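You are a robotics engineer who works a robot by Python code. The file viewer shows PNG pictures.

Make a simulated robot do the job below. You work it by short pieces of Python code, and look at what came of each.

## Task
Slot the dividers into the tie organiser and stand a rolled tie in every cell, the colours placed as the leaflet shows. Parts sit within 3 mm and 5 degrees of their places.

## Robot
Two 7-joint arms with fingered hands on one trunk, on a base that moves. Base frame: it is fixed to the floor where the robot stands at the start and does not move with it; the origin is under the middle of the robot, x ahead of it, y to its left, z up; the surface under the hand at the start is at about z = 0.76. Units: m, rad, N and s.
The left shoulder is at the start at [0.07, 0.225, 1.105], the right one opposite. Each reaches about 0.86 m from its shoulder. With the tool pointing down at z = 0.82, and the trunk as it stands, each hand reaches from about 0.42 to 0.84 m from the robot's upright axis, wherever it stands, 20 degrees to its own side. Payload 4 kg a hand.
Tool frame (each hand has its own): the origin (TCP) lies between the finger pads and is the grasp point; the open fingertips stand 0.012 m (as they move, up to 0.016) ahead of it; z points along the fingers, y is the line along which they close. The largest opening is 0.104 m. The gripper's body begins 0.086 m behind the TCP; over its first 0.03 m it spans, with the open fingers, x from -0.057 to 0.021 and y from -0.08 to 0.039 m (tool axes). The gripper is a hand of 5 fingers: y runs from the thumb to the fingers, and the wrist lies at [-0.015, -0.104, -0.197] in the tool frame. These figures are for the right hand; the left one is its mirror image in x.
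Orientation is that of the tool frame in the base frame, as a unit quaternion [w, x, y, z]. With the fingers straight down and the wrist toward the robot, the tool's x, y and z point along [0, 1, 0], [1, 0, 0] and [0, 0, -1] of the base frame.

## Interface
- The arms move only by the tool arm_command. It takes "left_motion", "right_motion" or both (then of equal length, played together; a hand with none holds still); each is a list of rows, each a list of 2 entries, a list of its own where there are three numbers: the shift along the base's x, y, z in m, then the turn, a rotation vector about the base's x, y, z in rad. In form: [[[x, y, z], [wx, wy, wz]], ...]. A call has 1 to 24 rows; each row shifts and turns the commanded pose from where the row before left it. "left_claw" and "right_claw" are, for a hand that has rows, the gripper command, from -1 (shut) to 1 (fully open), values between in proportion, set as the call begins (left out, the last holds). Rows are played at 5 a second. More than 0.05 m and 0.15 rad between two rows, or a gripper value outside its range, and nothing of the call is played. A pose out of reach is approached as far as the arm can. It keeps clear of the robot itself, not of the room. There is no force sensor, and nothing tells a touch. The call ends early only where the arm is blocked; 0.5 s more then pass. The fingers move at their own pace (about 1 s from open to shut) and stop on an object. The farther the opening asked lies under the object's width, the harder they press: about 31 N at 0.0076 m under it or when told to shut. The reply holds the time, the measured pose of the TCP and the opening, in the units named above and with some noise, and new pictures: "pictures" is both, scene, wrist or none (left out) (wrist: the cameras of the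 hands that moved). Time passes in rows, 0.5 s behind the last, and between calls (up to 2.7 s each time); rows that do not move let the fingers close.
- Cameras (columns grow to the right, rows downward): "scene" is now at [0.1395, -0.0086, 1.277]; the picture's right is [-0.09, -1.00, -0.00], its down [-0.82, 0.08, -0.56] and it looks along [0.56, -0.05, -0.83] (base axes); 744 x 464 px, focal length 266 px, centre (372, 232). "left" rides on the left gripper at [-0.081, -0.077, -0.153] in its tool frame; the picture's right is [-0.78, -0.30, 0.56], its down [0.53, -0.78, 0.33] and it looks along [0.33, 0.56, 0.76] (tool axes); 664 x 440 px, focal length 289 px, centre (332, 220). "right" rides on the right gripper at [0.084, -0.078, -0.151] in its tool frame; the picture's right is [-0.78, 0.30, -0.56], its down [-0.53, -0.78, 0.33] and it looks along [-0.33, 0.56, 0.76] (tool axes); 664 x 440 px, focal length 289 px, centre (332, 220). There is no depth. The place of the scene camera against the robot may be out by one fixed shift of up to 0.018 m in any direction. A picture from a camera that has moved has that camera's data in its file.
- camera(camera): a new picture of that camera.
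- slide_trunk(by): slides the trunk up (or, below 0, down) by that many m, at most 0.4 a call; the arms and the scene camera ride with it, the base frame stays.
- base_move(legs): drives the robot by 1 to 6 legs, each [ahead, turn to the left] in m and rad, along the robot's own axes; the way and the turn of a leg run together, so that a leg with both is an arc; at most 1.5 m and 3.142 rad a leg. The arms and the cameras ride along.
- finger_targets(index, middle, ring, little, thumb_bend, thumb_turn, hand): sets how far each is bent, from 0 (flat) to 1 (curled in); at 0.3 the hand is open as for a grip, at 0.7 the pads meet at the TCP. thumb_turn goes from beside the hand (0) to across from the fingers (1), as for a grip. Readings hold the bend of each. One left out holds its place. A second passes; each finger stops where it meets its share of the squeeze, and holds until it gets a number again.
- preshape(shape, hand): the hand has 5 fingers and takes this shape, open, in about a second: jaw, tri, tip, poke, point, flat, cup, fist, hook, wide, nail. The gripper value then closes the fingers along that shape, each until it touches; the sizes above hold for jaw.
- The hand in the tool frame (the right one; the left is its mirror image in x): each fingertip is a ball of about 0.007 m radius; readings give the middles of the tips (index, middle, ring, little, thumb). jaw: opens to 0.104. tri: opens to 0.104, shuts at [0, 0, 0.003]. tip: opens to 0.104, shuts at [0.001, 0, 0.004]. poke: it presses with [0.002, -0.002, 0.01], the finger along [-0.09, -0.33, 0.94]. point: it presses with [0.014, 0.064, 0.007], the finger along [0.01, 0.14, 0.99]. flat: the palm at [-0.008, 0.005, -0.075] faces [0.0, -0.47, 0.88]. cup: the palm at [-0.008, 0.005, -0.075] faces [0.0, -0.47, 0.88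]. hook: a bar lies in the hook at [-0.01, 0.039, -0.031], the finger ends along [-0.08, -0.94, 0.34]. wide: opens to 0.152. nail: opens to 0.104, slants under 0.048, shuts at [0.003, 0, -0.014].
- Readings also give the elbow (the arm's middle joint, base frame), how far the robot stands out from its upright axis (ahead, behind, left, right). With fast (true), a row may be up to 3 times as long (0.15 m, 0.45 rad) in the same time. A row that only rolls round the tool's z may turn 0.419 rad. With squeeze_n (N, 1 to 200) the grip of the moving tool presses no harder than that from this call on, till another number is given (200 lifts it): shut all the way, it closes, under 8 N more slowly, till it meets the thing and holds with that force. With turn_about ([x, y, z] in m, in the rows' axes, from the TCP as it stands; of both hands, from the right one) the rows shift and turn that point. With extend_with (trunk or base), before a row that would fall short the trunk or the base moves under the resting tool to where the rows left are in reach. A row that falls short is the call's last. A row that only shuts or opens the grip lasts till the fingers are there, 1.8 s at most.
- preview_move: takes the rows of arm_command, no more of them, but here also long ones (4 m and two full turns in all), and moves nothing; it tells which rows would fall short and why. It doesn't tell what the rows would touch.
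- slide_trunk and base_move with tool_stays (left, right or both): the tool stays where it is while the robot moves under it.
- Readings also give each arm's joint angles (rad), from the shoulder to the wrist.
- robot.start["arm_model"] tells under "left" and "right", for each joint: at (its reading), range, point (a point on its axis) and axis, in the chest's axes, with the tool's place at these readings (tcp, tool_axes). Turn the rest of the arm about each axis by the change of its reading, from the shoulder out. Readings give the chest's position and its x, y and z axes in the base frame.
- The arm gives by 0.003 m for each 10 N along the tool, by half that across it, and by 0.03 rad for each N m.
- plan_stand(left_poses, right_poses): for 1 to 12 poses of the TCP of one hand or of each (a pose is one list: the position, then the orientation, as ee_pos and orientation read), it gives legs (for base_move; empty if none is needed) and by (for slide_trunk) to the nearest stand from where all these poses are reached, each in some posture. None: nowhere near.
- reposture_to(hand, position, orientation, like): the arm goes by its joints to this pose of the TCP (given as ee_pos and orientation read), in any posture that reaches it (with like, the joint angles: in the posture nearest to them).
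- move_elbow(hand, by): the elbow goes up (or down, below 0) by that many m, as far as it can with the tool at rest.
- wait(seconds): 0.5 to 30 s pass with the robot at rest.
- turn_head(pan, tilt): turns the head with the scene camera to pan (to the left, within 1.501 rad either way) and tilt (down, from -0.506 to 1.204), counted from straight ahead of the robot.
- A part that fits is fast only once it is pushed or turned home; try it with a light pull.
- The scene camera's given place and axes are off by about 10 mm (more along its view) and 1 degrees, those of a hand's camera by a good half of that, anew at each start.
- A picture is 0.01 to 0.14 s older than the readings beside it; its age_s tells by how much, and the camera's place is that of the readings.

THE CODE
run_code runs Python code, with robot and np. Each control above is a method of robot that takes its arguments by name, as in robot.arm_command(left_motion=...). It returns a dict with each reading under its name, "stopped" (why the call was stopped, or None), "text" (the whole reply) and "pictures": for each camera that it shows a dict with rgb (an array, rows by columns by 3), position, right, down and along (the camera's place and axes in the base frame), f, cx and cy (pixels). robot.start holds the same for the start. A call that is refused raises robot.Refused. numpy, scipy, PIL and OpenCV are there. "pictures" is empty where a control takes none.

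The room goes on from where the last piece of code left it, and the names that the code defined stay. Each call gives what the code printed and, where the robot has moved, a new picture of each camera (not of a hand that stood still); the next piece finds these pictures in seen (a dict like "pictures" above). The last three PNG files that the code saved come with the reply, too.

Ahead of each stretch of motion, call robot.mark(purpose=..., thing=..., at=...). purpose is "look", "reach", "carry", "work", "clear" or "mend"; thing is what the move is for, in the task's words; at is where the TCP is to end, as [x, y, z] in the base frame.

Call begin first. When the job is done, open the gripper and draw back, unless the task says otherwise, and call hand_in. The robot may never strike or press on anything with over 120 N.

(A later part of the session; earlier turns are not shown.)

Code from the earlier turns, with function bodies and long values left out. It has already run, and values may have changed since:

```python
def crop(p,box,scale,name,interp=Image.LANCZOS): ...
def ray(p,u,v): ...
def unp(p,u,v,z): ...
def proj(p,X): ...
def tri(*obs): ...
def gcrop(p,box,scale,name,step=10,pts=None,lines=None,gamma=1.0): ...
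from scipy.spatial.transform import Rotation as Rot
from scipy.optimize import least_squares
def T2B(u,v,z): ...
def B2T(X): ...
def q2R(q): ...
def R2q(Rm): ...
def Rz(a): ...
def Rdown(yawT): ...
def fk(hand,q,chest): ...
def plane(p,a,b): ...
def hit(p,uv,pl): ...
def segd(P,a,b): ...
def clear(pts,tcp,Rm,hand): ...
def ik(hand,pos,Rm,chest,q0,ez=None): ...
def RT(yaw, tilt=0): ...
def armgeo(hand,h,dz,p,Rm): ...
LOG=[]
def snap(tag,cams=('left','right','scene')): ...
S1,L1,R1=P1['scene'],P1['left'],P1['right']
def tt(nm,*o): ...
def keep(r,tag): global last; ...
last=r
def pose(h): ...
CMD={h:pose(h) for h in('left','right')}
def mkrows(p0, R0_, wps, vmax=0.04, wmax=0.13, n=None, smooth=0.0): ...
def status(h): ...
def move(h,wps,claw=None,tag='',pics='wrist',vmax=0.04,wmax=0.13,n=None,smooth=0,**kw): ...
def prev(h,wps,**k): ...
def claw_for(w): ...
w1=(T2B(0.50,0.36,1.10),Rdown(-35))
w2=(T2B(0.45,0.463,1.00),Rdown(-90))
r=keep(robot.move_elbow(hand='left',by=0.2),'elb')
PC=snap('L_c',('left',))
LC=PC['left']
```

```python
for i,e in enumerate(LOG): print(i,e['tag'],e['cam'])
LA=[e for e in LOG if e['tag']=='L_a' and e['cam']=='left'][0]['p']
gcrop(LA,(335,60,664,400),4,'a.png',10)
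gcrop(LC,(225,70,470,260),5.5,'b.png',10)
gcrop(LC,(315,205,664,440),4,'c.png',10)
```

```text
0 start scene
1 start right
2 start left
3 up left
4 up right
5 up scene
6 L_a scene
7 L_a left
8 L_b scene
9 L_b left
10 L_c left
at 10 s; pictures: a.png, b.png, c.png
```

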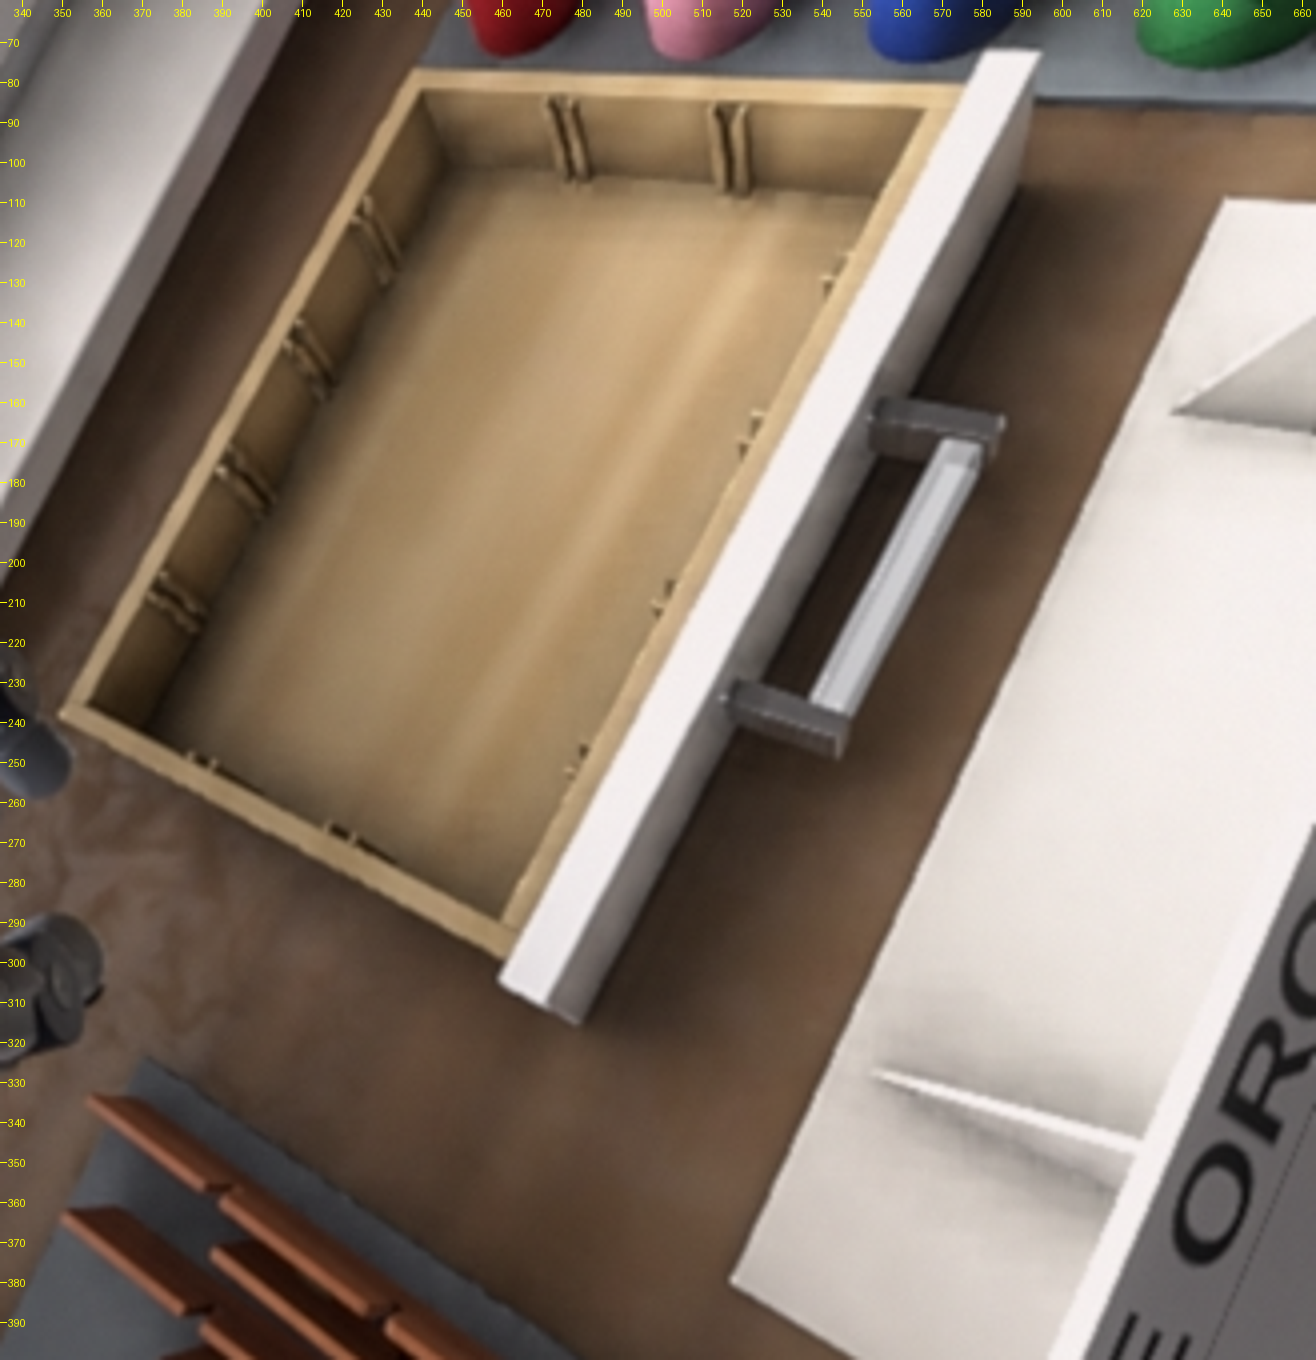

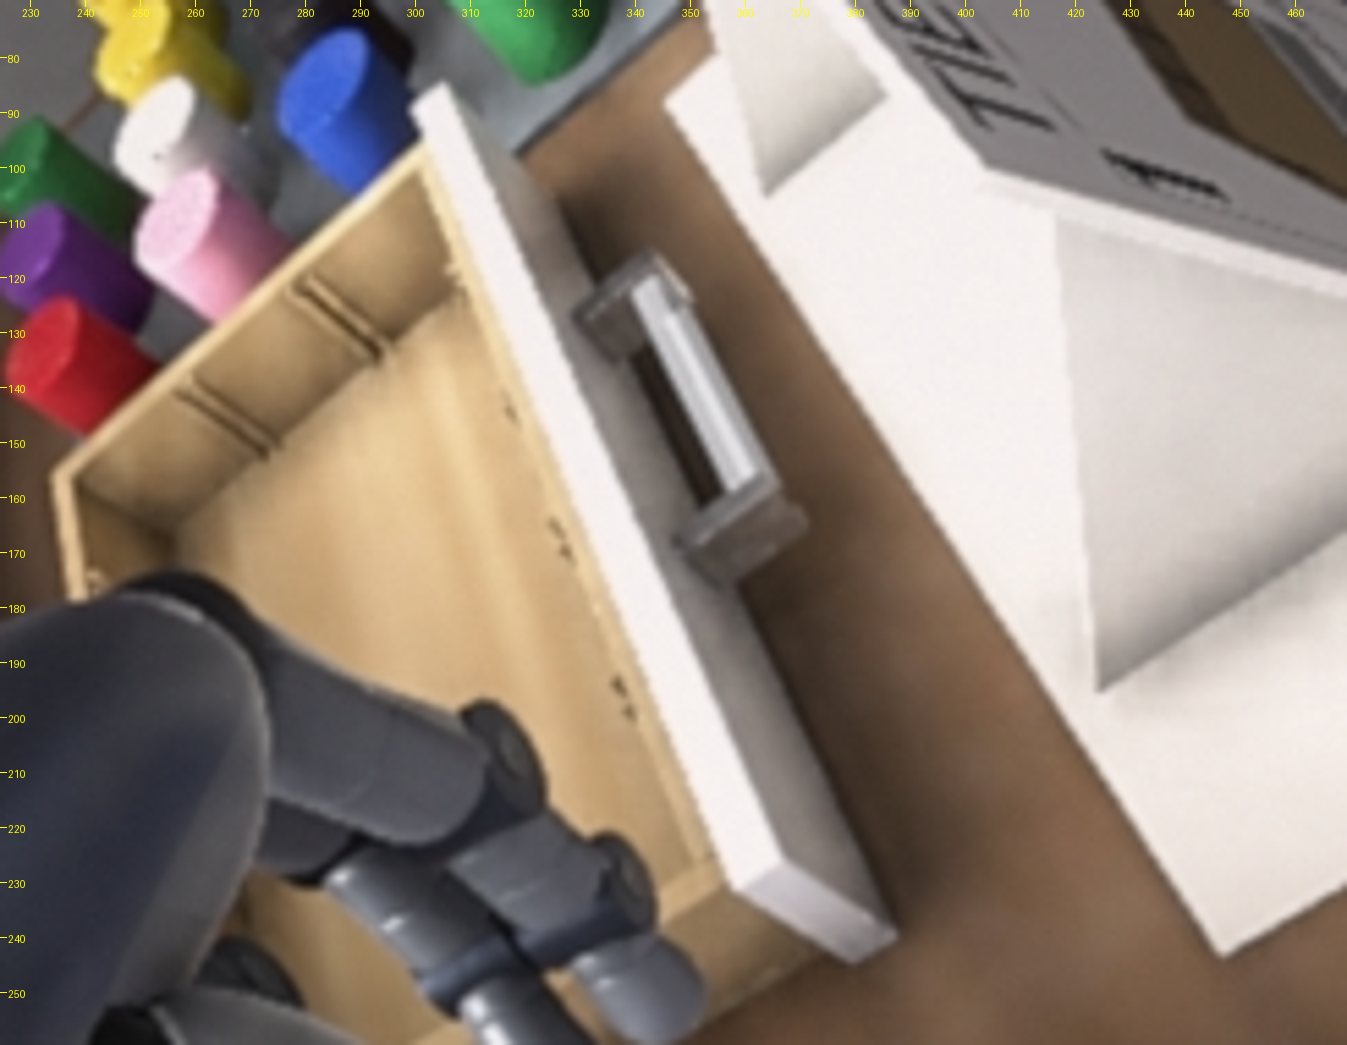

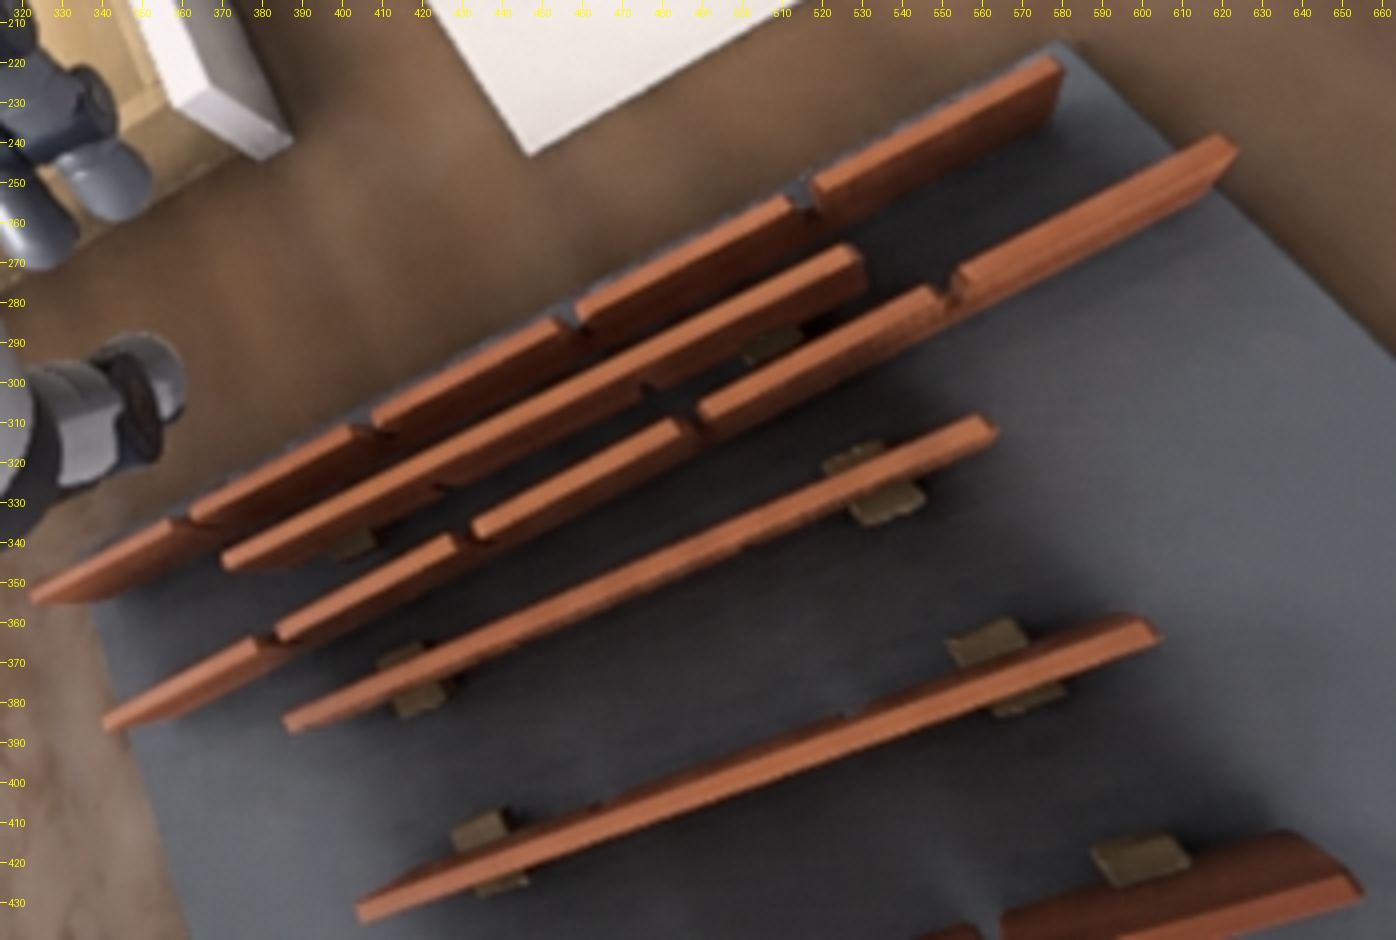

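```python
gcrop(R1,(0,0,340,300),4,'a.png',10)
gcrop(S1,(280,165,460,275),7,'b.png',10)
gcrop(LA,(330,315,530,440),6,'c.png',10)
```

```text
at 10 s; pictures: a.png, b.png, c.png
```

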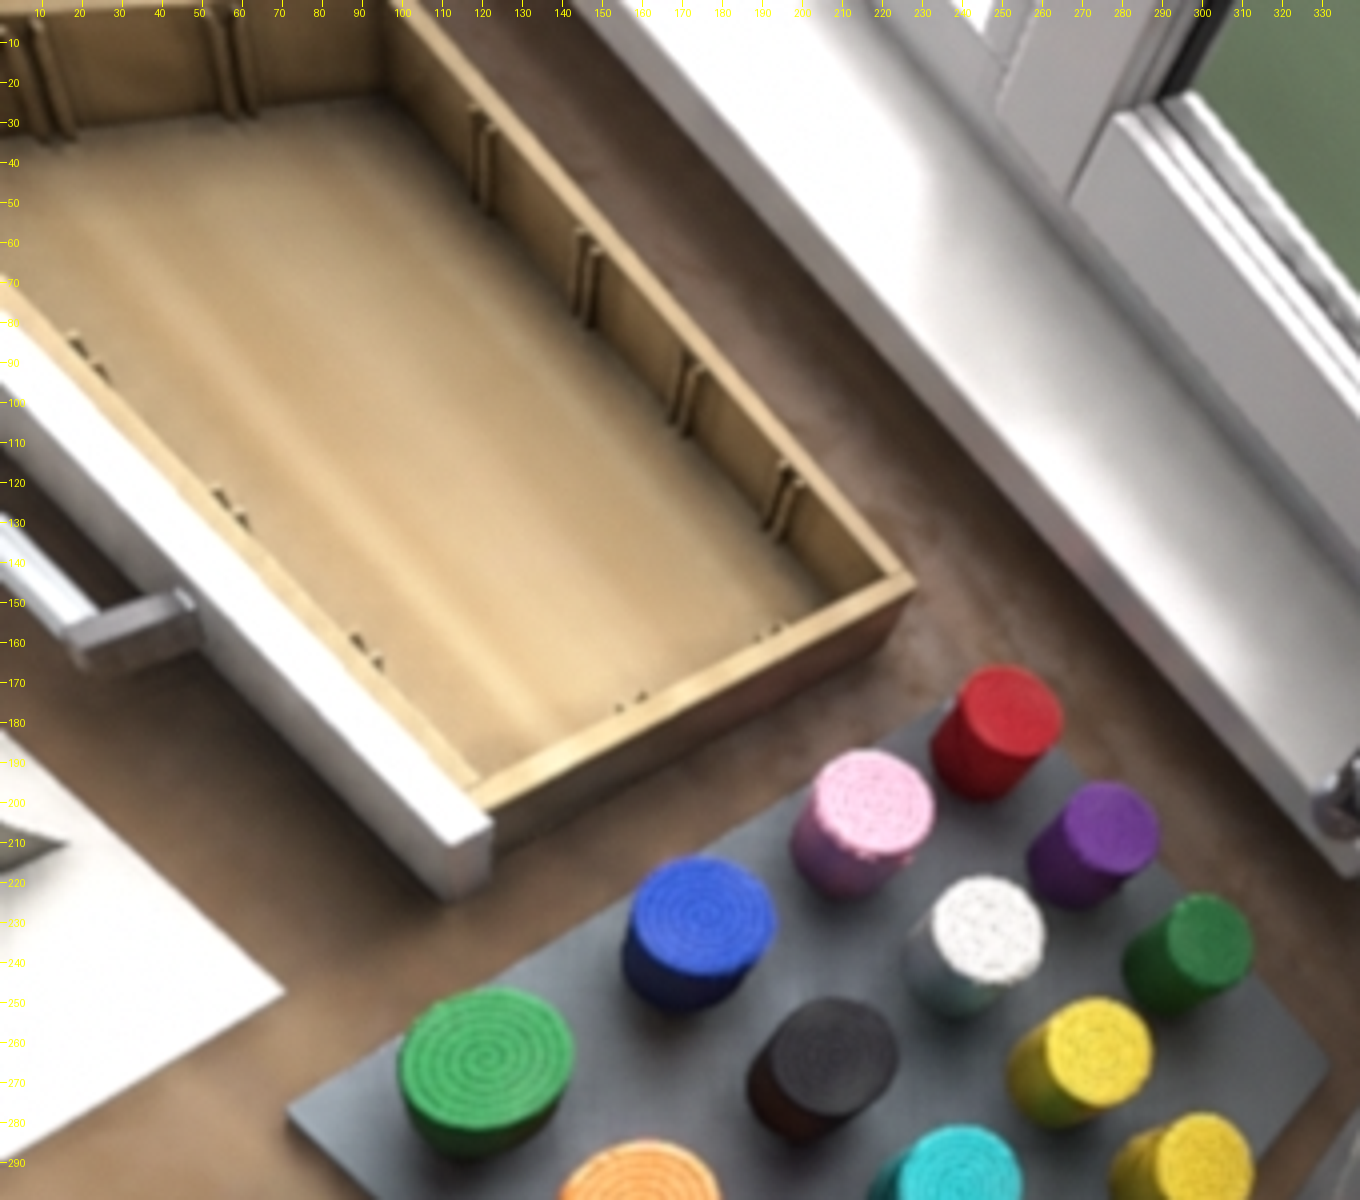

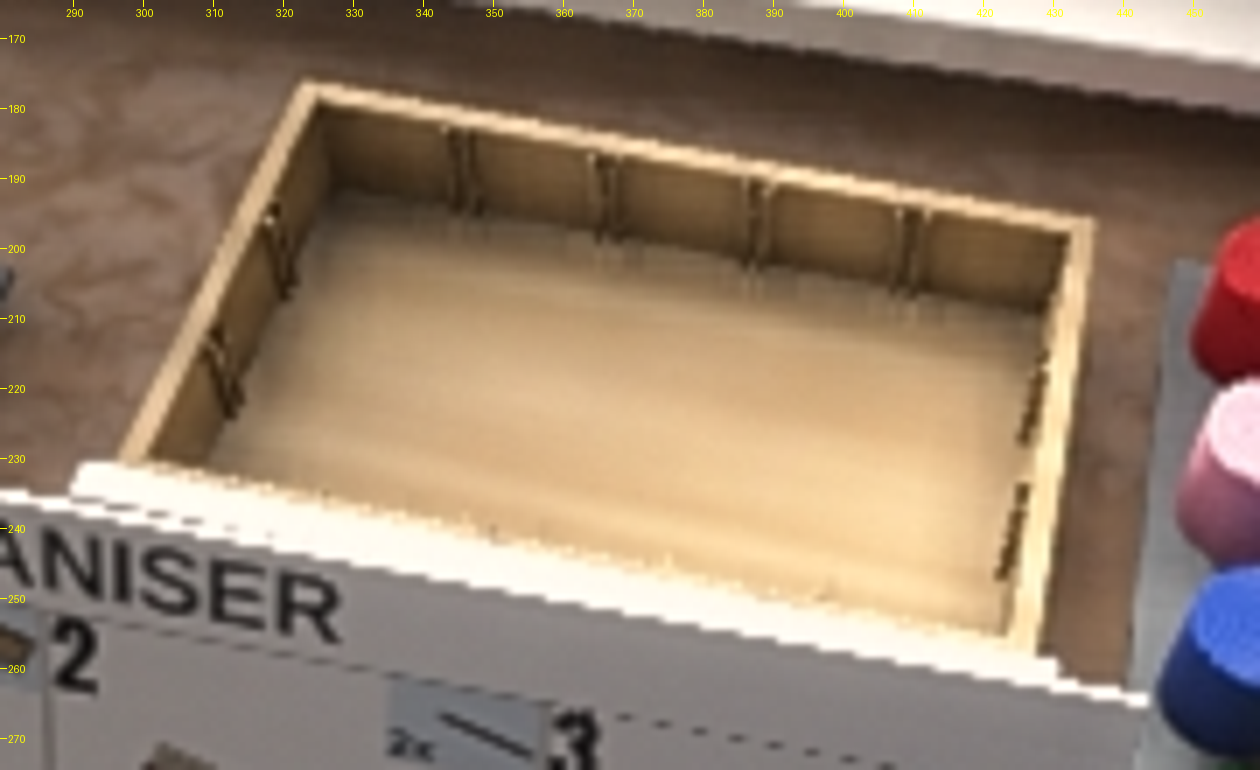

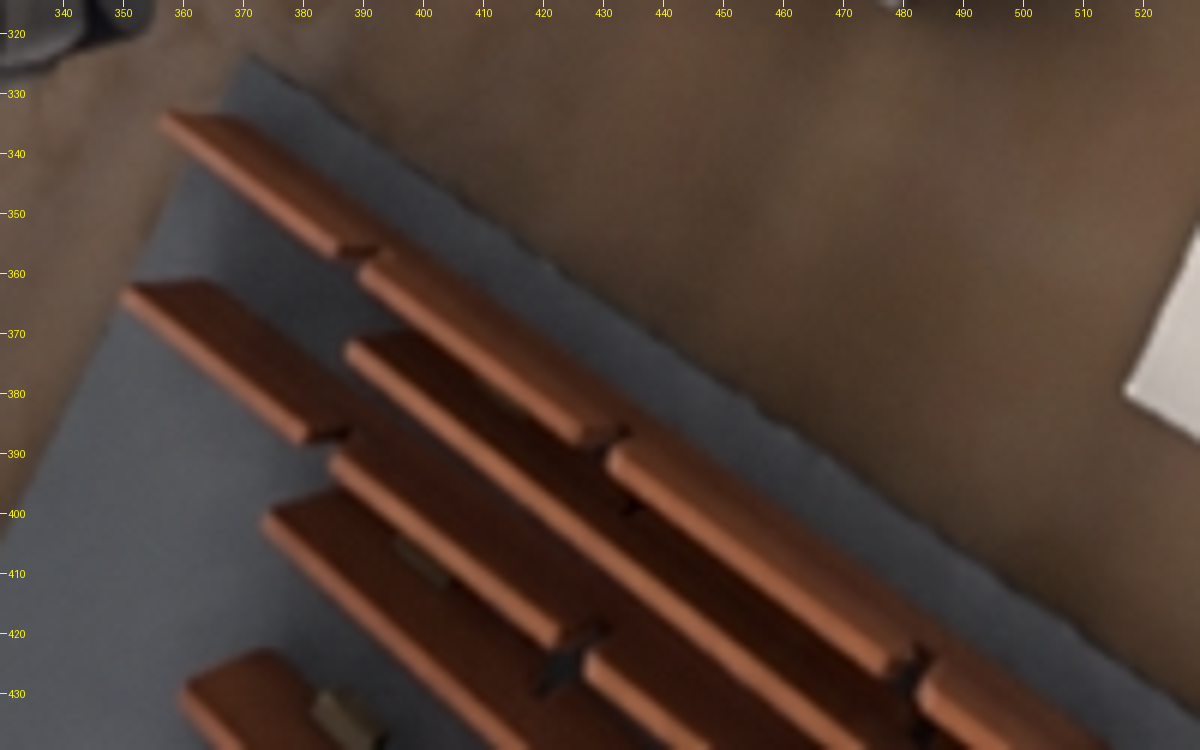

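```python
OBS={
2:dict(BLo=(350.25,186.75),BRo=(633,90),BLi=(356.25,190.25),BRi=(625.25,101.5),FLi=(362.25,315.75),PLb=(348.25,323.75),STL=(345.25,391.25),S4n=(217.8,431.2),S3n=(235.3,433.7),S2n=(255.3,436.7),L1s3=(287.5,385.3),L2s3=(270,395.3)),
3:dict(BLo=(386.24,216.9),BRo=(610.15,158),BLi=(391.9,219.9),BRi=(604.5,166),FLi=(402.5,322.5),PLb=(391.7,329.1),PLf=(392.3,338.8),L1f=(336.1,274.2),L1s1=(337.2,304.9),L1s3=(341.9,377.4),L1s4=(343.4,420.6),L2f=(320.4,284.1),L2s3=(325.5,385.4),L2s4=(327.9,427.4),S4n=(279.2,415.6),S3n=(296.1,417.4),S2n=(314.5,418.9),S1n=(334.8,420.8),S1f=(330.5,308.5)),
7:dict(BLo=(349,238),BRo=(438,76.75),BLi=(355.5,236),BRi=(440.25,81.75),FLi=(459.25,290),FRi=(566,86.5),PLb=(459,304.5),PLf=(471,310.75),PRb=(581,71.75),PRf=(595,72.5),STL=(517,379.5),STR=(640.75,109),PLfb=(479.5,315.5),L1f=(356.7,334.3),L1s1=(387.8,357.8),L1s2=(429.2,389.5),L1s3=(480.8,427.8),L2f=(350.2,363.7),L2s1=(382.5,389.3),L2s2=(424.7,422.8),S1f=(387.5,372.7),S2f=(373.8,400.8),S3f=(360,429.8)),
10:dict(BRo=(233.8,155.7),BRi=(237.6,156.8),FRi=(300.9,98.6),PRb=(299.2,88.6),PRf=(305.2,84.4),PLb=(358.1,231.3),PLf=(366.9,225.9),PLfb=(387.6,239.5),STL=(446.9,243.7),STR=(345,88),LTL=(404,100),L1f=(322.5,354),L1s1=(359.75,334.75),L1s2=(405.25,310.5),L1s3=(456.5,284),L1s4=(514.5,253),L1n=(578.25,220),S1f=(370.5,344.75),S1n=(527.25,267),L2f=(340.5,385.5),L2s1=(381,363.75),L2s2=(430.25,338.25),L2s3=(487,309.25),L2s4=(550.75,275.75),L2n=(621,239.75),S2f=(386,385.5),S2n=(561,310),S3f=(404,433),S3n=(602.75,361.25),S4n=(653.25,426.25)),
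1:dict(BRo=(255.7,95.3),BRi=(246.1,91.3),FRi=(119.5,141.5),PRb=(123.7,153.7),PRf=(109.1,159.9),PRfb=(109.3,186.7),STR=(53.9,210.9)),
4:dict(BRo=(228.75,145),BRi=(221.25,142.5),FRi=(119,194.25),PRb=(122.75,205),PRf=(111.5,211),PRfb=(111.5,224.5),STR=(71.25,247.5)),
0:dict(BLo=(313.9,134.8),BRo=(448.2,155.5),BLi=(316.4,138.6),BRi=(443.2,157.9),LTL=(156.5,159.5),LTR=(471,207),L1f=(251.5,153.5),L2f=(233.5,154.5),S4n=(124,228),S3n=(143.5,230.5),S2n=(163.5,235),L1n=(172.5,268),L2n=(153,271)),
5:dict(BLo=(322.8,175.9),BRo=(436.4,195.5),BLi=(325.1,179.1),BRi=(432.1,197.8),PLb=(291.2,230.4),PRb=(430.5,258.9),LTL=(210.5,223),LTR=(444,265),L1f=(270,193),L2f=(255,194.5),S4n=(169.5,261),S3n=(186,264),S2n=(202,267),L1n=(212,297),L2n=(196,299),S4f=(211,203.5),S3f=(225,206),S2f=(239.5,208),S1f=(253.5,210.5)),
}
CAL={c:np.zeros(6) for c in('left','right','scene')}
def camM(p):
    M=np.stack([p['right'],p['down'],p['along']],1).astype(float); U,_,Vt=np.linalg.svd(M); return U@Vt
def cor(p,c,x=None,dx=None):
    x=CAL[c] if x is None else x
    M=camM(p); pos=np.array(p['position'],float)+M@x[3:]; M=M@Rot.from_rotvec(x[:3]).as_matrix()
    if dx is not None: pos=pos+dx[3:]; M=Rot.from_rotvec(dx[:3]).as_matrix()@M
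    q=dict(p); q.update(position=pos,right=M[:,0],down=M[:,1],along=M[:,2],cx=p['cx']-0.5,cy=p['cy']-0.5); return q
def ba_points(OBS):
    names=sorted({n for o in OBS.values() for n in o if sum(n in o2 for o2 in OBS.values())>=2})
    X0=[tri(*[(LOG[i]['p'],*o[n]) for i,o in OBS.items() if n in o])[0] for n in names]
    cams=['left','right','scene']; ids=list(OBS)
    def f(x,det=False):
        X=dict(zip(names,x[18+6*len(ids):].reshape(-1,3))); res=[];D={}
        for k,i in enumerate(ids):
            c=LOG[i]['cam']; j=cams.index(c); dx=x[18+6*k:24+6*k]; p=cor(LOG[i]['p'],c,x[6*j:6*j+6],dx)
            ns=[n for n in OBS[i] if n in X]
            e=proj(p,np.array([X[n] for n in ns]))-np.array([OBS[i][n] for n in ns]); res.append(e.ravel()/0.4); D[i]=dict(zip(ns,e.round(1).tolist()))
            res.append(dx/np.array([0.001]*3+[0.0005]*3))
        for j,c in enumerate(cams):
            sg=np.array([0.01]*3+[0.005]*3)*(2 if c=='scene' else 1); res.append(x[6*j:6*j+6]/sg)
        return D if det else np.concatenate(res)
    r=least_squares(f,np.concatenate([np.zeros(18+6*len(ids)),np.ravel(X0)]),loss='soft_l1',f_scale=2,x_scale=0.01)
    cov=np.linalg.inv(r.jac.T@r.jac); sd=np.sqrt(np.diag(cov))
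    for j,c in enumerate(cams): CAL[c]=r.x[6*j:6*j+6]; print(c,np.degrees(CAL[c][:3]).round(2),(CAL[c][3:]*1000).round(1),'sd',np.degrees(sd[6*j:6*j+3]).round(2),(sd[6*j+3:6*j+6]*1000).round(1))
    X=dict(zip(names,r.x[18+6*len(ids):].reshape(-1,3))); SD=sd[18+6*len(ids):].reshape(-1,3)
    for n,s_ in zip(names,SD): print(n,B2T(X[n]),(s_*1000).round(1))
    D=f(r.x,True)
    for i in D: print(i,'rms',np.sqrt(np.mean(np.square(list(D[i].values())))).round(2),{n:v for n,v in D[i].items() if max(map(abs,v))>0.9})
    return X
PT=ba_points(OBS)
```

```text
left [ 0.15 -0.06 -0.33] [-0.   0.4 -4.4] sd [0.2  0.13 0.23] [2.3 2.  3. ]
right [-0.5   0.34  0.91] [ 3.2 -0.8  1.2] sd [0.28 0.26 0.37] [3.4 3.1 3.4]
scene [ 0.13 -0.04  0.45] [ 0.2  6.3 19.9] sd [0.16 0.23 0.26] [3.4 3.1 3.5]
BLi [0.6963 0.3186 0.8106] [1.4 0.9 4.2]
BLo [0.7041 0.3276 0.8151] [1.4 0.9 4.2]
BRi [ 0.6887 -0.0166  0.8137] [2.1 1.5 4.1]
BRo [ 0.6994 -0.0271  0.8134] [2.2 1.5 4.1]
FLi [0.4951 0.3218 0.814 ] [0.8 0.8 4.2]
FRi [ 0.4888 -0.0123  0.8147] [1.9 1.6 4. ]
L1f [0.6059 0.4626 0.8069] [0.9 0.8 4.1]
L1n [0.2754 0.4553 0.8059] [1.5 1.5 4.1]
L1s1 [0.5426 0.4615 0.8077] [0.9 0.7 4.1]
L1s2 [0.4743 0.46   0.8084] [0.9 0.8 4.2]
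L1s3 [0.4071 0.4585 0.8072] [1.1 1.  4.1]
L1s4 [0.3397 0.4567 0.8075] [1.3 1.2 4.2]
L2f [0.5918 0.5057 0.807 ] [1.  0.9 4.1]
L2n [0.2622 0.4876 0.8062] [1.6 1.6 4.1]
L2s1 [0.5283 0.5018 0.8092] [1.1 0.8 4.3]
L2s2 [0.4615 0.4982 0.8083] [1.1 0.9 4.2]
L2s3 [0.3933 0.4947 0.8076] [1.2 1.1 4.1]
L2s4 [0.3264 0.4908 0.8073] [1.4 1.3 4.2]
LTL [0.3536 0.3895 1.0136] [1.1 1.3 3.8]
LTR [ 0.3636 -0.0311  1.0116] [3.1 2.7 5.1]
PLb [0.4851 0.3399 0.8221] [0.7 0.7 4. ]
PLf [0.4693 0.3402 0.8227] [0.7 0.8 4.1]
PLfb [0.469  0.3398 0.7529] [0.8 1.  4.4]
PRb [ 0.4793 -0.0308  0.8232] [1.9 1.7 4. ]
PRf [ 0.4636 -0.0301  0.8222] [1.9 1.7 4. ]
PRfb [ 0.467 -0.023  0.738] [3.4 2.8 9.2]
S1f [0.5331 0.4782 0.8086] [1.  0.8 4.1]
S1n [0.3382 0.4747 0.8083] [1.3 1.2 4.2]
S2f [0.5327 0.524  0.8073] [1.1 0.9 4.2]
S2n [0.3378 0.5207 0.8073] [1.4 1.3 4.1]
S3f [0.532  0.5702 0.8064] [1.3 1.  4.2]
S3n [0.3367 0.5665 0.8071] [1.6 1.4 4.1]
S4n [0.336  0.6134 0.8049] [1.8 1.4 4.1]
STL [0.3967 0.3918 0.7522] [1.  1.  4.1]
STR [ 0.4041 -0.0262  0.7554] [2.  2.  4.3]
2 rms 0.27 {}
3 rms 0.31 {'S1f': [-0.1, 1.1]}
7 rms 0.23 {}
10 rms 0.23 {'FRi': [-0.3, 1.0]}
1 rms 0.21 {}
4 rms 0.22 {}
0 rms 0.25 {}
5 rms 0.25 {}
at 10 s; pictures: none, as the robot has not moved
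```

```python
def tips_world(e,h=None):
    h=h or e['cam']; r=e['r']; return np.array(r[h+'_fingertips'])@q2R(r[h+'_orientation']).T+np.array(r[h+'_ee_pos'])
MOUNT={}
for h,i in (('left',2),('right',1)):
    Ms=[];ts=[]
    for e in LOG:
        if e['cam']==h and e['tag'] in('start','L_a','L_b'):
            Rm=q2R(e['r'][h+'_orientation']); Ms.append(Rm.T@camM(e['p'])); ts.append(Rm.T@(np.array(e['p']['position'])-e['r'][h+'_ee_pos']))
    print(h,np.array(ts)); MOUNT[h]=(Rot.from_matrix(np.array(Ms)).mean().as_matrix(),np.mean(ts,0)); print(MOUNT[h][0].T)
def toolcam(h):
    M,t=MOUNT[h]; return cor(dict(position=t,right=M[:,0],down=M[:,1],along=M[:,2],f=289.2,cx=332.,cy=220.),h)
def ball(p,X,r):
    d=X-p['position']; n=d/np.linalg.norm(d); a=np.cross(n,[0.3,0.2,1]);a/=np.linalg.norm(a);b=np.cross(n,a)
    return [tuple(q) for q in proj(p,np.array([X+r*(np.cos(t)*a+np.sin(t)*b) for t in np.linspace(0,2*np.pi,40)]))]
tc=toolcam('left')
for i,nm,box in ((10,'a.png',(290,205,380,335)),(3,'b.png',(290,175,400,400))):
    tp=np.array(LOG[i]['r']['left_fingertips']) if i==10 else np.array(robot.start['left_fingertips'])
    gcrop(LOG[i]['p'],box,9 if i==10 else 6,nm,10,lines=[ball(tc,tp[k],0.007) for k in(0,1,4)],gamma=0.7)
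```

```text
left [[-0.0801 -0.0754 -0.1529]
 [-0.0804 -0.0771 -0.1516]
 [-0.0815 -0.0784 -0.1528]]
[[-0.7771 -0.295   0.556 ]
 [ 0.5335 -0.7774  0.3332]
 [ 0.334   0.5555  0.7615]]
right [[ 0.0847 -0.0782 -0.1496]]
[[-0.7763  0.2964 -0.5563]
 [-0.5345 -0.7774  0.3315]
 [-0.3342  0.5547  0.762 ]]
at 10 s; pictures: a.png, b.png
```

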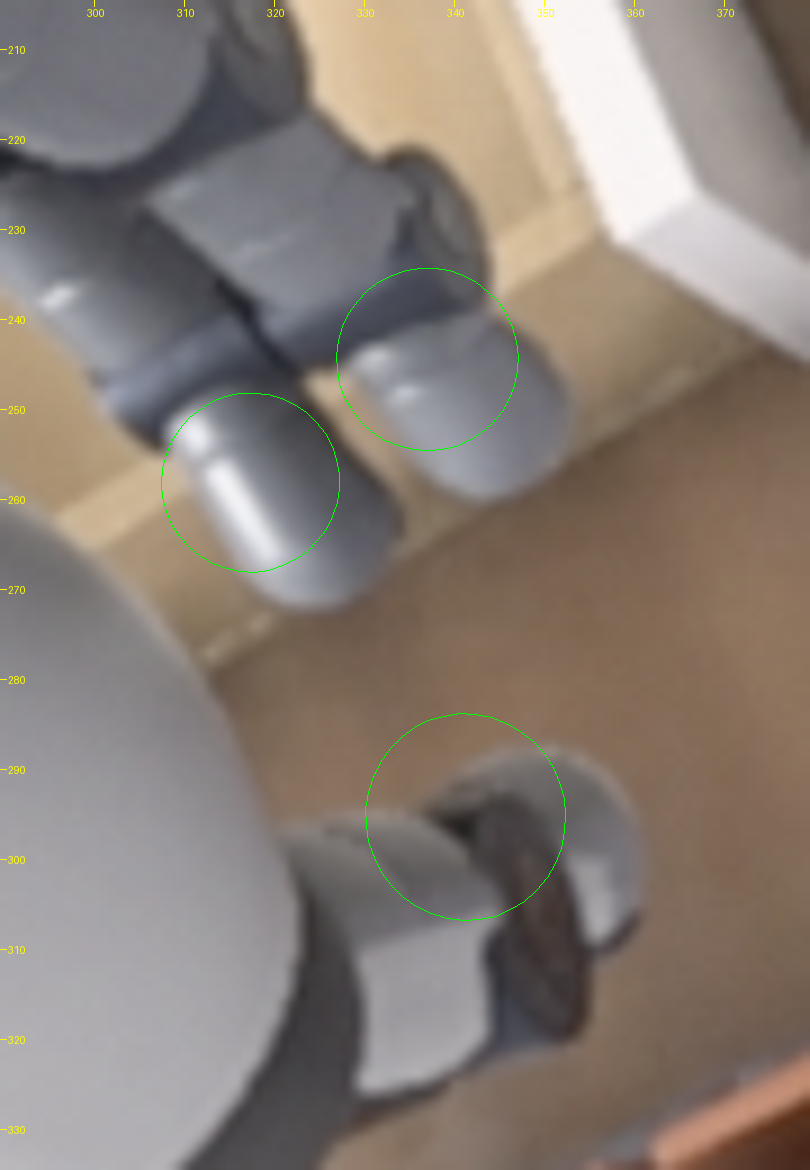

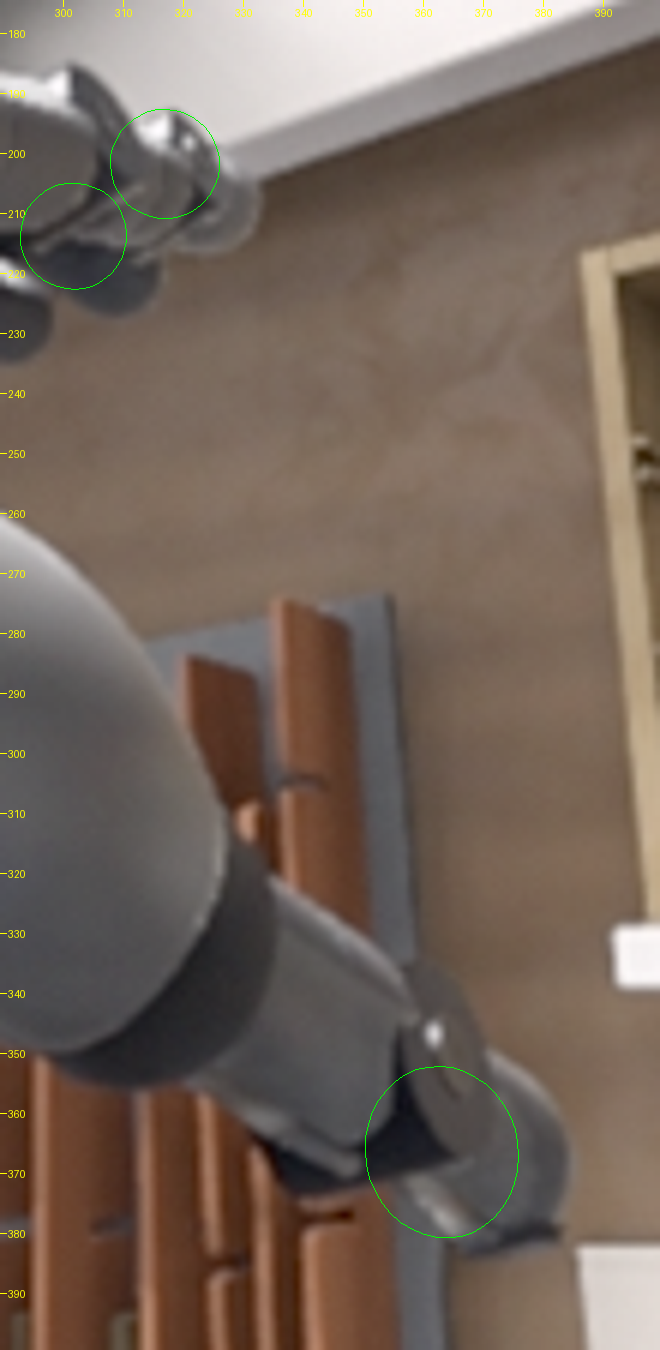

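```python
import time
t0=time.time()
ps=[robot.camera(camera='left')['pictures']['left'] for _ in range(10)]
print(time.time()-t0)
Pp=np.array([p['position'] for p in ps]); print(Pp, Pp.std(0)*1000)
Rr=Rot.from_matrix(np.array([camM(p) for p in ps])); print(np.degrees((Rr*Rr.mean().inv()).as_rotvec().std(0)))
im=np.array([p['rgb'] for p in ps]).astype(float); print(im.std(0).mean(), im[:,200:400,400:600].std(0).mean())
print(LC['position'], last['left_ee_pos'], CMD['left'][0])
```

```text
3.8046011924743652
[[0.5234 0.3919 1.1555]
 [0.5234 0.3919 1.1555]
 [0.5234 0.3919 1.1555]
 [0.5234 0.3919 1.1555]
 [0.5234 0.3919 1.1555]
 [0.5234 0.3919 1.1555]
 [0.5234 0.3919 1.1555]
 [0.5234 0.3919 1.1555]
 [0.5234 0.3919 1.1555]
 [0.5234 0.3919 1.1555]] [0. 0. 0.]
[0. 0. 0.]
3.953492421626723 3.103589376672928
[0.5234 0.3919 1.1555] [0.5743, 0.2916, 1.0017] [0.5747 0.2943 1.    ]
at 10 s; pictures: none, as the robot has not moved
```

```python
Mn=MOUNT['left'][0]; tn=np.array([-0.081,-0.077,-0.153])
for i,e in enumerate(LOG):
    if e['cam']!='left': continue
    Rt=camM(e['p'])@Mn.T; t=np.array(e['p']['position'])-Rt@tn
    r_=e['r']; tf,Rf,_=fk('left',r_['left_joint angles'],np.zeros(3))
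    print(i,e['tag'],'fromcam',t,'read',r_['left_ee_pos'],'fk',tf,'chest',r_['chest position'],'rot vs read',np.degrees(Rot.from_matrix(Rt@q2R(r_['left_orientation']).T).as_rotvec()).round(2))
print(w1[0],w2[0])
print([ (e['p']['position']) for e in LOG if e['cam']=='scene'])
```

```text
2 start fromcam [0.5441 0.0574 1.0302] read [0.5426, 0.0569, 1.0305] fk [ 0.5427  0.0568 -0.0745] chest [-0.0007, 0.0005, 1.1047] rot vs read [-0.1   0.09 -0.11]
Traceback (most recent call last):
  File "code22", line 6, in <module>
    r_=e['r']; tf,Rf,_=fk('left',r_['left_joint angles'],np.zeros(3))
                                 ~~^^^^^^^^^^^^^^^^^^^^^
KeyError: 'left_joint angles'
at 10 s; pictures: none, as the robot has not moved
```

```python
for i,e in enumerate(LOG):
    if e['cam']!='left': continue
    Rt=camM(e['p'])@Mn.T; t=np.array(e['p']['position'])-Rt@tn
    r_=e['r']
    if 'left_joint angles' not in r_: print(i,t); continue
    tf,Rf,_=fk('left',r_['left_joint angles'],np.zeros(3))
    print(i,e['tag'],'fromcam',t,'read',r_['left_ee_pos'],'fk',tf,'chest',r_['chest position'],'rot vs read',np.degrees(Rot.from_matrix(Rt@q2R(r_['left_orientation']).T).as_rotvec()).round(2))
print(w1[0],w2[0])
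print([ (e['p']['position']) for e in LOG if e['cam']=='scene'])
for R_,i in ((w1[1],7),(w2[1],9),(w2[1],10)): print(np.degrees(Rot.from_matrix(camM(LOG[i]['p'])@Mn.T@R_.T).as_rotvec()))
```

```text
2 start fromcam [0.5441 0.0574 1.0302] read [0.5426, 0.0569, 1.0305] fk [ 0.5427  0.0568 -0.0745] chest [-0.0007, 0.0005, 1.1047] rot vs read [-0.1   0.09 -0.11]
3 [0.5456 0.0591 1.1787]
7 L_a fromcam [0.5897 0.1814 1.0996] read [0.5889, 0.1806, 1.1008] fk [ 0.5882  0.181  -0.1554] chest [-0.0008, -0.0013, 1.2569] rot vs read [ 0.07 -0.11  0.1 ]
9 L_b fromcam [0.5738 0.2948 1.0018] read [0.5739, 0.2935, 1.0019] fk [ 0.5735  0.2943 -0.2556] chest [-0.001, -0.0012, 1.2569] rot vs read [-0.07  0.05  0.01]
10 L_c fromcam [0.5758 0.2933 1.0024] read [0.5743, 0.2916, 1.0017] fk [ 0.5739  0.2941 -0.2528] chest [0.0003, -0.0003, 1.2548] rot vs read [ 0.08 -0.14 -0.24]
[0.589  0.1807 1.1   ] [0.5747 0.2943 1.    ]
[array([ 0.1395, -0.0086,  1.277 ]), array([ 0.1398, -0.0087,  1.4261]), array([ 0.1395, -0.0086,  1.4291]), array([ 0.1394, -0.0085,  1.4291])]
[-0.1462  0.184  -0.0875]
[ 0.0061 -0.197   0.0685]
[ 0.1786 -0.2708 -0.1843]
at 10 s; pictures: none, as the robot has not moved
```

```python
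LOG[3]['r']=LOG[4]['r']=LOG[5]['r']=dict(left_ee_pos=[0.5433,0.0557,1.1793],left_orientation=[0,0.707,0.707,0.001],right_ee_pos=[0.354,-0.3709,1.165],right_orientation=[-0.001,0.707,0.707,-0.001])
MOUNT['left']=(MOUNT['left'][0],np.array([-0.081,-0.077,-0.153])); MOUNT['right']=(MOUNT['right'][0],np.array([0.084,-0.078,-0.151]))
def tcp_of(e):
    h=e['cam']; M,t=MOUNT[h]; p=e['p']
    Rc=camM(p)@M.T; tcx=np.array(p['position'])-Rc@t
    Rr=q2R(e['r'][h+'_orientation']); tr=np.array(e['r'][h+'_ee_pos'])
    return (tcx+tr)/2, Rot.from_matrix(np.array([Rc,Rr])).mean().as_matrix()
def best(e):
    if e['cam']=='scene': return e['p']
    if 'best' not in e:
        t,Rm=tcp_of(e); M,tm=MOUNT[e['cam']]; C=Rm@M; q=dict(e['p']); q.update(position=t+Rm@tm,right=C[:,0],down=C[:,1],along=C[:,2]); e['best']=q
    return e['best']
TIPOBS={'left':[([-0.0089,0.0175,0.0045],(343.2,249.9)),([0.0089,0.0164,0.004],(324.5,262.3)),([-0.0006,-0.0169,0.0024],(350.4,299)),([-0.006,0.0585,0.003],(324,207.7)),([0.0003,-0.0588,0.002],(372.2,369.3))],'right':[]}
def toolcam(h,x=None):
    M,t=MOUNT[h]; return cor(dict(position=t,right=M[:,0],down=M[:,1],along=M[:,2],f=289.2,cx=332.,cy=220.),h,x)
DX={}
def ba_points(OBS,show=True):
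    names=sorted({n for o in OBS.values() for n in o if sum(n in o2 for o2 in OBS.values())>=2})
    X0=[tri(*[(cor(best(LOG[i]),LOG[i]['cam']),*o[n]) for i,o in OBS.items() if n in o])[0] for n in names]
    cams=['left','right','scene']; ids=list(OBS)
    def f(x,det=False):
        X=dict(zip(names,x[18+6*len(ids):].reshape(-1,3))); res=[];D={}
        for k,i in enumerate(ids):
            c=LOG[i]['cam']; j=cams.index(c); dx=x[18+6*k:24+6*k]; p=cor(best(LOG[i]),c,x[6*j:6*j+6],dx)
            ns=[n for n in OBS[i] if n in X]
            e=proj(p,np.array([X[n] for n in ns]))-np.array([OBS[i][n] for n in ns]); res.append(e.ravel()/0.35); D[i]=dict(zip(ns,e.round(1).tolist()))
            res.append(dx/np.array([0.0015]*3+[0.0006]*3))
        for j,c in enumerate(cams):
            sg=np.array([0.01]*3+[0.006]*3)*(2 if c=='scene' else 1); res.append(x[6*j:6*j+6]/sg)
            if c in TIPOBS and TIPOBS[c]:
                e=proj(toolcam(c,x[6*j:6*j+6]),np.array([a for a,b in TIPOBS[c]]))-np.array([b for a,b in TIPOBS[c]]); res.append(e.ravel()/0.9); D[c]=dict(enumerate(e.round(1).tolist()))
        return D if det else np.concatenate(res)
    r=least_squares(f,np.concatenate([CAL['left'],CAL['right'],CAL['scene'],np.zeros(6*len(ids)),np.ravel(X0)]),loss='soft_l1',f_scale=2,x_scale=0.01)
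    cov=np.linalg.inv(r.jac.T@r.jac); sd=np.sqrt(np.diag(cov))
    for j,c in enumerate(cams): CAL[c]=r.x[6*j:6*j+6]; print(c,np.degrees(CAL[c][:3]).round(2),(CAL[c][3:]*1000).round(1),'sd',np.degrees(sd[6*j:6*j+3]).round(2),(sd[6*j+3:6*j+6]*1000).round(1))
    for k,i in enumerate(ids): DX[i]=r.x[18+6*k:24+6*k]
    X=dict(zip(names,r.x[18+6*len(ids):].reshape(-1,3))); SD=sd[18+6*len(ids):].reshape(-1,3)
    if show:
        for n,s_ in zip(names,SD): print(n,B2T(X[n]),(s_*1000).round(1))
    D=f(r.x,True)
    for i in D: print(i,'rms',np.sqrt(np.mean(np.square(list(D[i].values())))).round(2),{n:v for n,v in D[i].items() if max(map(abs,v))>0.9})
    return X
def cam(i): return cor(best(LOG[i]),LOG[i]['cam'],None,DX.get(i if i>=0 else len(LOG)+i))
PT=ba_points(OBS)
```

```text
left [ 0.01 -0.06 -0.33] [-5.3 -3.9 -9.6] sd [0.13 0.11 0.19] [0.5 0.7 1.2]
right [-0.35  0.35  0.8 ] [ 7.4 -3.8 -3.2] sd [0.28 0.3  0.36] [3.1 3.1 2.2]
scene [ 0.15 -0.14  0.4 ] [ 1.8  0.8 14.5] sd [0.16 0.21 0.22] [3.  2.1 2. ]
BLi [0.6956 0.3179 0.8203] [1.3 0.9 1.8]
BLo [0.7034 0.3269 0.8248] [1.3 0.9 1.8]
BRi [ 0.6889 -0.0162  0.8229] [1.7 1.4 1.9]
BRo [ 0.6997 -0.0266  0.8225] [1.7 1.4 1.9]
FLi [0.4952 0.3207 0.8237] [0.7 0.7 1.7]
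FRi [ 0.4896 -0.0126  0.8239] [1.5 1.4 1.9]
L1f [0.6052 0.4612 0.8168] [0.9 0.8 1.4]
L1n [0.2761 0.4532 0.816 ] [1.2 1.1 1.5]
L1s1 [0.5421 0.46   0.8176] [0.9 0.8 1.5]
L1s2 [0.474  0.4584 0.8186] [0.8 0.7 1.7]
L1s3 [0.4072 0.4567 0.8174] [0.9 0.8 1.4]
L1s4 [0.34   0.4547 0.8178] [1.  1.  1.5]
L2f [0.591  0.5041 0.817 ] [1.  0.9 1.5]
L2n [0.2628 0.4852 0.8164] [1.3 1.1 1.5]
L2s1 [0.5278 0.5001 0.8192] [1.  0.8 1.7]
L2s2 [0.4612 0.4963 0.8186] [0.9 0.8 1.7]
L2s3 [0.3933 0.4927 0.8178] [1.  0.9 1.4]
L2s4 [0.3267 0.4886 0.8177] [1.1 1.  1.6]
LTL [0.354  0.3877 1.0227] [0.8 1.  1.1]
LTR [ 0.3651 -0.0315  1.0196] [2.7 2.3 3.6]
PLb [0.4852 0.3387 0.8318] [0.7 0.6 1.3]
PLf [0.4694 0.339  0.8325] [0.7 0.7 1.4]
PLfb [0.469  0.3388 0.7631] [0.8 0.9 2.1]
PRb [ 0.4802 -0.031   0.8324] [1.5 1.5 1.8]
PRf [ 0.4645 -0.0304  0.8314] [1.5 1.5 1.8]
PRfb [ 0.4677 -0.0236  0.7482] [2.8 2.4 7.5]
S1f [0.5326 0.4766 0.8187] [0.9 0.8 1.5]
S1n [0.3385 0.4726 0.8186] [1.  1.  1.6]
S2f [0.5321 0.5222 0.8173] [1.  0.8 1.6]
S2n [0.338  0.5183 0.8176] [1.1 1.  1.4]
S3f [0.5313 0.5682 0.8164] [1.2 0.9 1.7]
S3n [0.3368 0.5639 0.8176] [1.2 1.1 1.4]
S4n [0.3361 0.6105 0.8154] [1.3 1.2 1.6]
STL [0.3969 0.3903 0.7625] [0.8 0.9 1.5]
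STR [ 0.4051 -0.0268  0.7648] [1.6 1.7 2.2]
2 rms 0.26 {}
3 rms 0.32 {'S1f': [-0.1, 1.1]}
7 rms 0.23 {}
10 rms 0.21 {}
1 rms 0.22 {}
4 rms 0.21 {}
0 rms 0.25 {}
5 rms 0.25 {}
left rms 0.72 {0: [1.1, -0.3], 2: [-1.3, 0.3]}
at 10 s; pictures: none, as the robot has not moved
```

```python
def ikb(hand,pos,Rm,head,chz,q0,ez=None,cxy=(0,0)):
    H=Rz(head); c=np.array([cxy[0],cxy[1],chz])
    q,e,pts,t,Rq=ik(hand,H.T@(pos-c),H.T@Rm,np.zeros(3),np.array(q0,float),None if ez is None else ez-chz)
    pts=pts@H.T+c; t=H@t+c; Rq=H@Rq
    camp=t+Rq@MOUNT[hand][1]
    return q,e,pts,clear(pts,t,Rq,hand),segd(camp[None],pts[3],pts[5])
q0=last['left_joint angles']
for nm,p_,yw in [('hover',(0.45,0.463,1.0),-90),('hover2',(0.44,0.456,0.86),-90),('pickL',(0.44,0.456,0.815),-90),('lift',(0.44,0.456,0.90),-90),('mid',(0.56,0.33,0.92),-45),('Lback',(0.626,0.152,0.88),0),('Lback',(0.626,0.152,0.82),0),('Lfront',(0.559,0.152,0.82),0),('Sleft',(0.592,0.255,0.82),-90),('Sright',(0.592,0.05,0.82),-90),('Sleft hi',(0.592,0.255,0.9),-90),('S3',(0.435,0.566,0.815),-90),('S4',(0.435,0.612,0.815),-90)]:
    for ez in (1.25,1.32):
        q,e,pts,cl,cc=ikb('left',T2B(*p_),Rdown(yw),np.radians(-30),1.255,q0,ez)
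        print(nm,'e',round(e*1000,1),'q',q.round(2),'elb',B2T(pts[3]).round(2),'clr',cl.round(3),'cam',round(cc,3))
```

```text
hover e 0.0 q [ 1.81  1.69 -1.95  1.44  2.21 -1.48 -1.69] elb [0.16 0.53 1.24] clr [0.306 0.248 0.122 0.194] cam 0.061
hover e 0.0 q [ 1.09  1.68 -1.33  1.44  2.31 -1.41 -1.75] elb [0.16 0.53 1.27] clr [0.316 0.253 0.122 0.194] cam 0.067
hover2 e 0.0 q [ 1.84  1.5  -2.55  1.32  2.55 -1.09 -2.07] elb [0.21 0.52 1.25] clr [0.282 0.18  0.162 0.139] cam 0.097
hover2 e 0.0 q [ 1.85  1.5  -2.57  1.32  2.55 -1.09 -2.07] elb [0.21 0.52 1.25] clr [0.282 0.18  0.162 0.139] cam 0.097
pickL e 0.0 q [ 1.62  1.36 -2.57  1.21  2.82 -1.   -2.28] elb [0.25 0.51 1.24] clr [0.258 0.164 0.179 0.142] cam 0.104
pickL e 0.0 q [ 1.62  1.36 -2.57  1.21  2.82 -1.   -2.28] elb [0.25 0.51 1.24] clr [0.258 0.164 0.179 0.142] cam 0.104
lift e 0.0 q [ 1.8   1.61 -2.3   1.39  2.36 -1.2  -1.91] elb [0.18 0.53 1.24] clr [0.294 0.195 0.146 0.141] cam 0.087
lift e 0.0 q [ 1.52  1.6  -2.04  1.39  2.38 -1.2  -1.92] elb [0.18 0.53 1.25] clr [0.295 0.195 0.146 0.141] cam 0.087
mid e 0.0 q [ 1.87  1.42 -2.34  1.68  2.   -0.52 -0.66] elb [0.24 0.51 1.26] clr [0.278 0.157 0.166 0.106] cam 0.109
mid e 0.0 q [ 2.05  1.39 -2.57  1.68  2.08 -0.47 -0.71] elb [0.25 0.51 1.27] clr [0.283 0.16  0.166 0.106] cam 0.109
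Lback e 22.5 q [ 1.69  0.86 -2.57  1.71  2.86  0.49 -0.57] elb [0.38 0.4  1.27] clr [0.239 0.126 0.139 0.152] cam 0.109
Lback e 22.4 q [ 1.69  0.86 -2.57  1.71  2.86  0.49 -0.57] elb [0.38 0.4  1.27] clr [0.239 0.126 0.139 0.152] cam 0.109
Lback e 17.8 q [ 1.57  0.75 -2.57  1.57  2.86  0.48 -0.5 ] elb [0.4  0.37 1.24] clr [0.215 0.119 0.154 0.172] cam 0.109
Lback e 17.8 q [ 1.57  0.75 -2.57  1.57  2.86  0.48 -0.5 ] elb [0.4  0.37 1.24] clr [0.215 0.119 0.154 0.172] cam 0.109
Lfront e 18.2 q [ 1.54  0.86 -2.57  1.84  2.86  0.75 -0.62] elb [0.38 0.4  1.23] clr [0.209 0.058 0.083 0.106] cam 0.109
Lfront e 18.1 q [ 1.54  0.86 -2.57  1.84  2.86  0.75 -0.62] elb [0.38 0.4  1.23] clr [0.209 0.058 0.083 0.106] cam 0.109
Sleft e 0.0 q [ 1.48  0.87 -2.33  1.08  2.86 -0.85 -1.91] elb [0.38 0.4  1.22] clr [0.198 0.163 0.253 0.165] cam 0.102
Sleft e 0.1 q [ 1.48  0.87 -2.33  1.08  2.86 -0.85 -1.91] elb [0.38 0.4  1.22] clr [0.198 0.163 0.253 0.165] cam 0.102
Sright e 0.0 q [ 1.52  0.52 -2.35  1.2   2.86 -0.55 -1.6 ] elb [0.43 0.3  1.23] clr [0.207 0.185 0.247 0.159] cam 0.108
Sright e 0.1 q [ 1.52  0.52 -2.36  1.2   2.86 -0.55 -1.6 ] elb [0.43 0.3  1.23] clr [0.207 0.185 0.247 0.159] cam 0.108
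Sleft hi e 0.0 q [ 1.64  1.01 -2.24  1.26  2.61 -0.92 -1.67] elb [0.35 0.44 1.26] clr [0.233 0.197 0.246 0.159] cam 0.097
Sleft hi e 0.0 q [ 1.79  0.92 -2.53  1.26  2.86 -0.87 -1.82] elb [0.37 0.42 1.28] clr [0.256 0.213 0.246 0.159] cam 0.1
S3 e 0.1 q [ 1.    1.27 -2.    0.61  2.86 -1.4  -2.48] elb [0.26 0.49 1.19] clr [0.209 0.189 0.246 0.25 ] cam 0.098
S3 e 0.2 q [ 1.01  1.27 -2.    0.62  2.86 -1.4  -2.48] elb [0.26 0.49 1.19] clr [0.209 0.19  0.246 0.25 ] cam 0.098
S4 e 7.2 q [ 0.79  1.1  -1.8   0.14  2.85 -1.64 -2.58] elb [0.28 0.46 1.13] clr [0.148 0.146 0.273 0.283] cam 0.096
S4 e 7.2 q [ 0.79  1.1  -1.8   0.14  2.85 -1.63 -2.58] elb [0.28 0.47 1.14] clr [0.149 0.147 0.273 0.283] cam 0.096
at 10 s; pictures: none, as the robot has not moved
```

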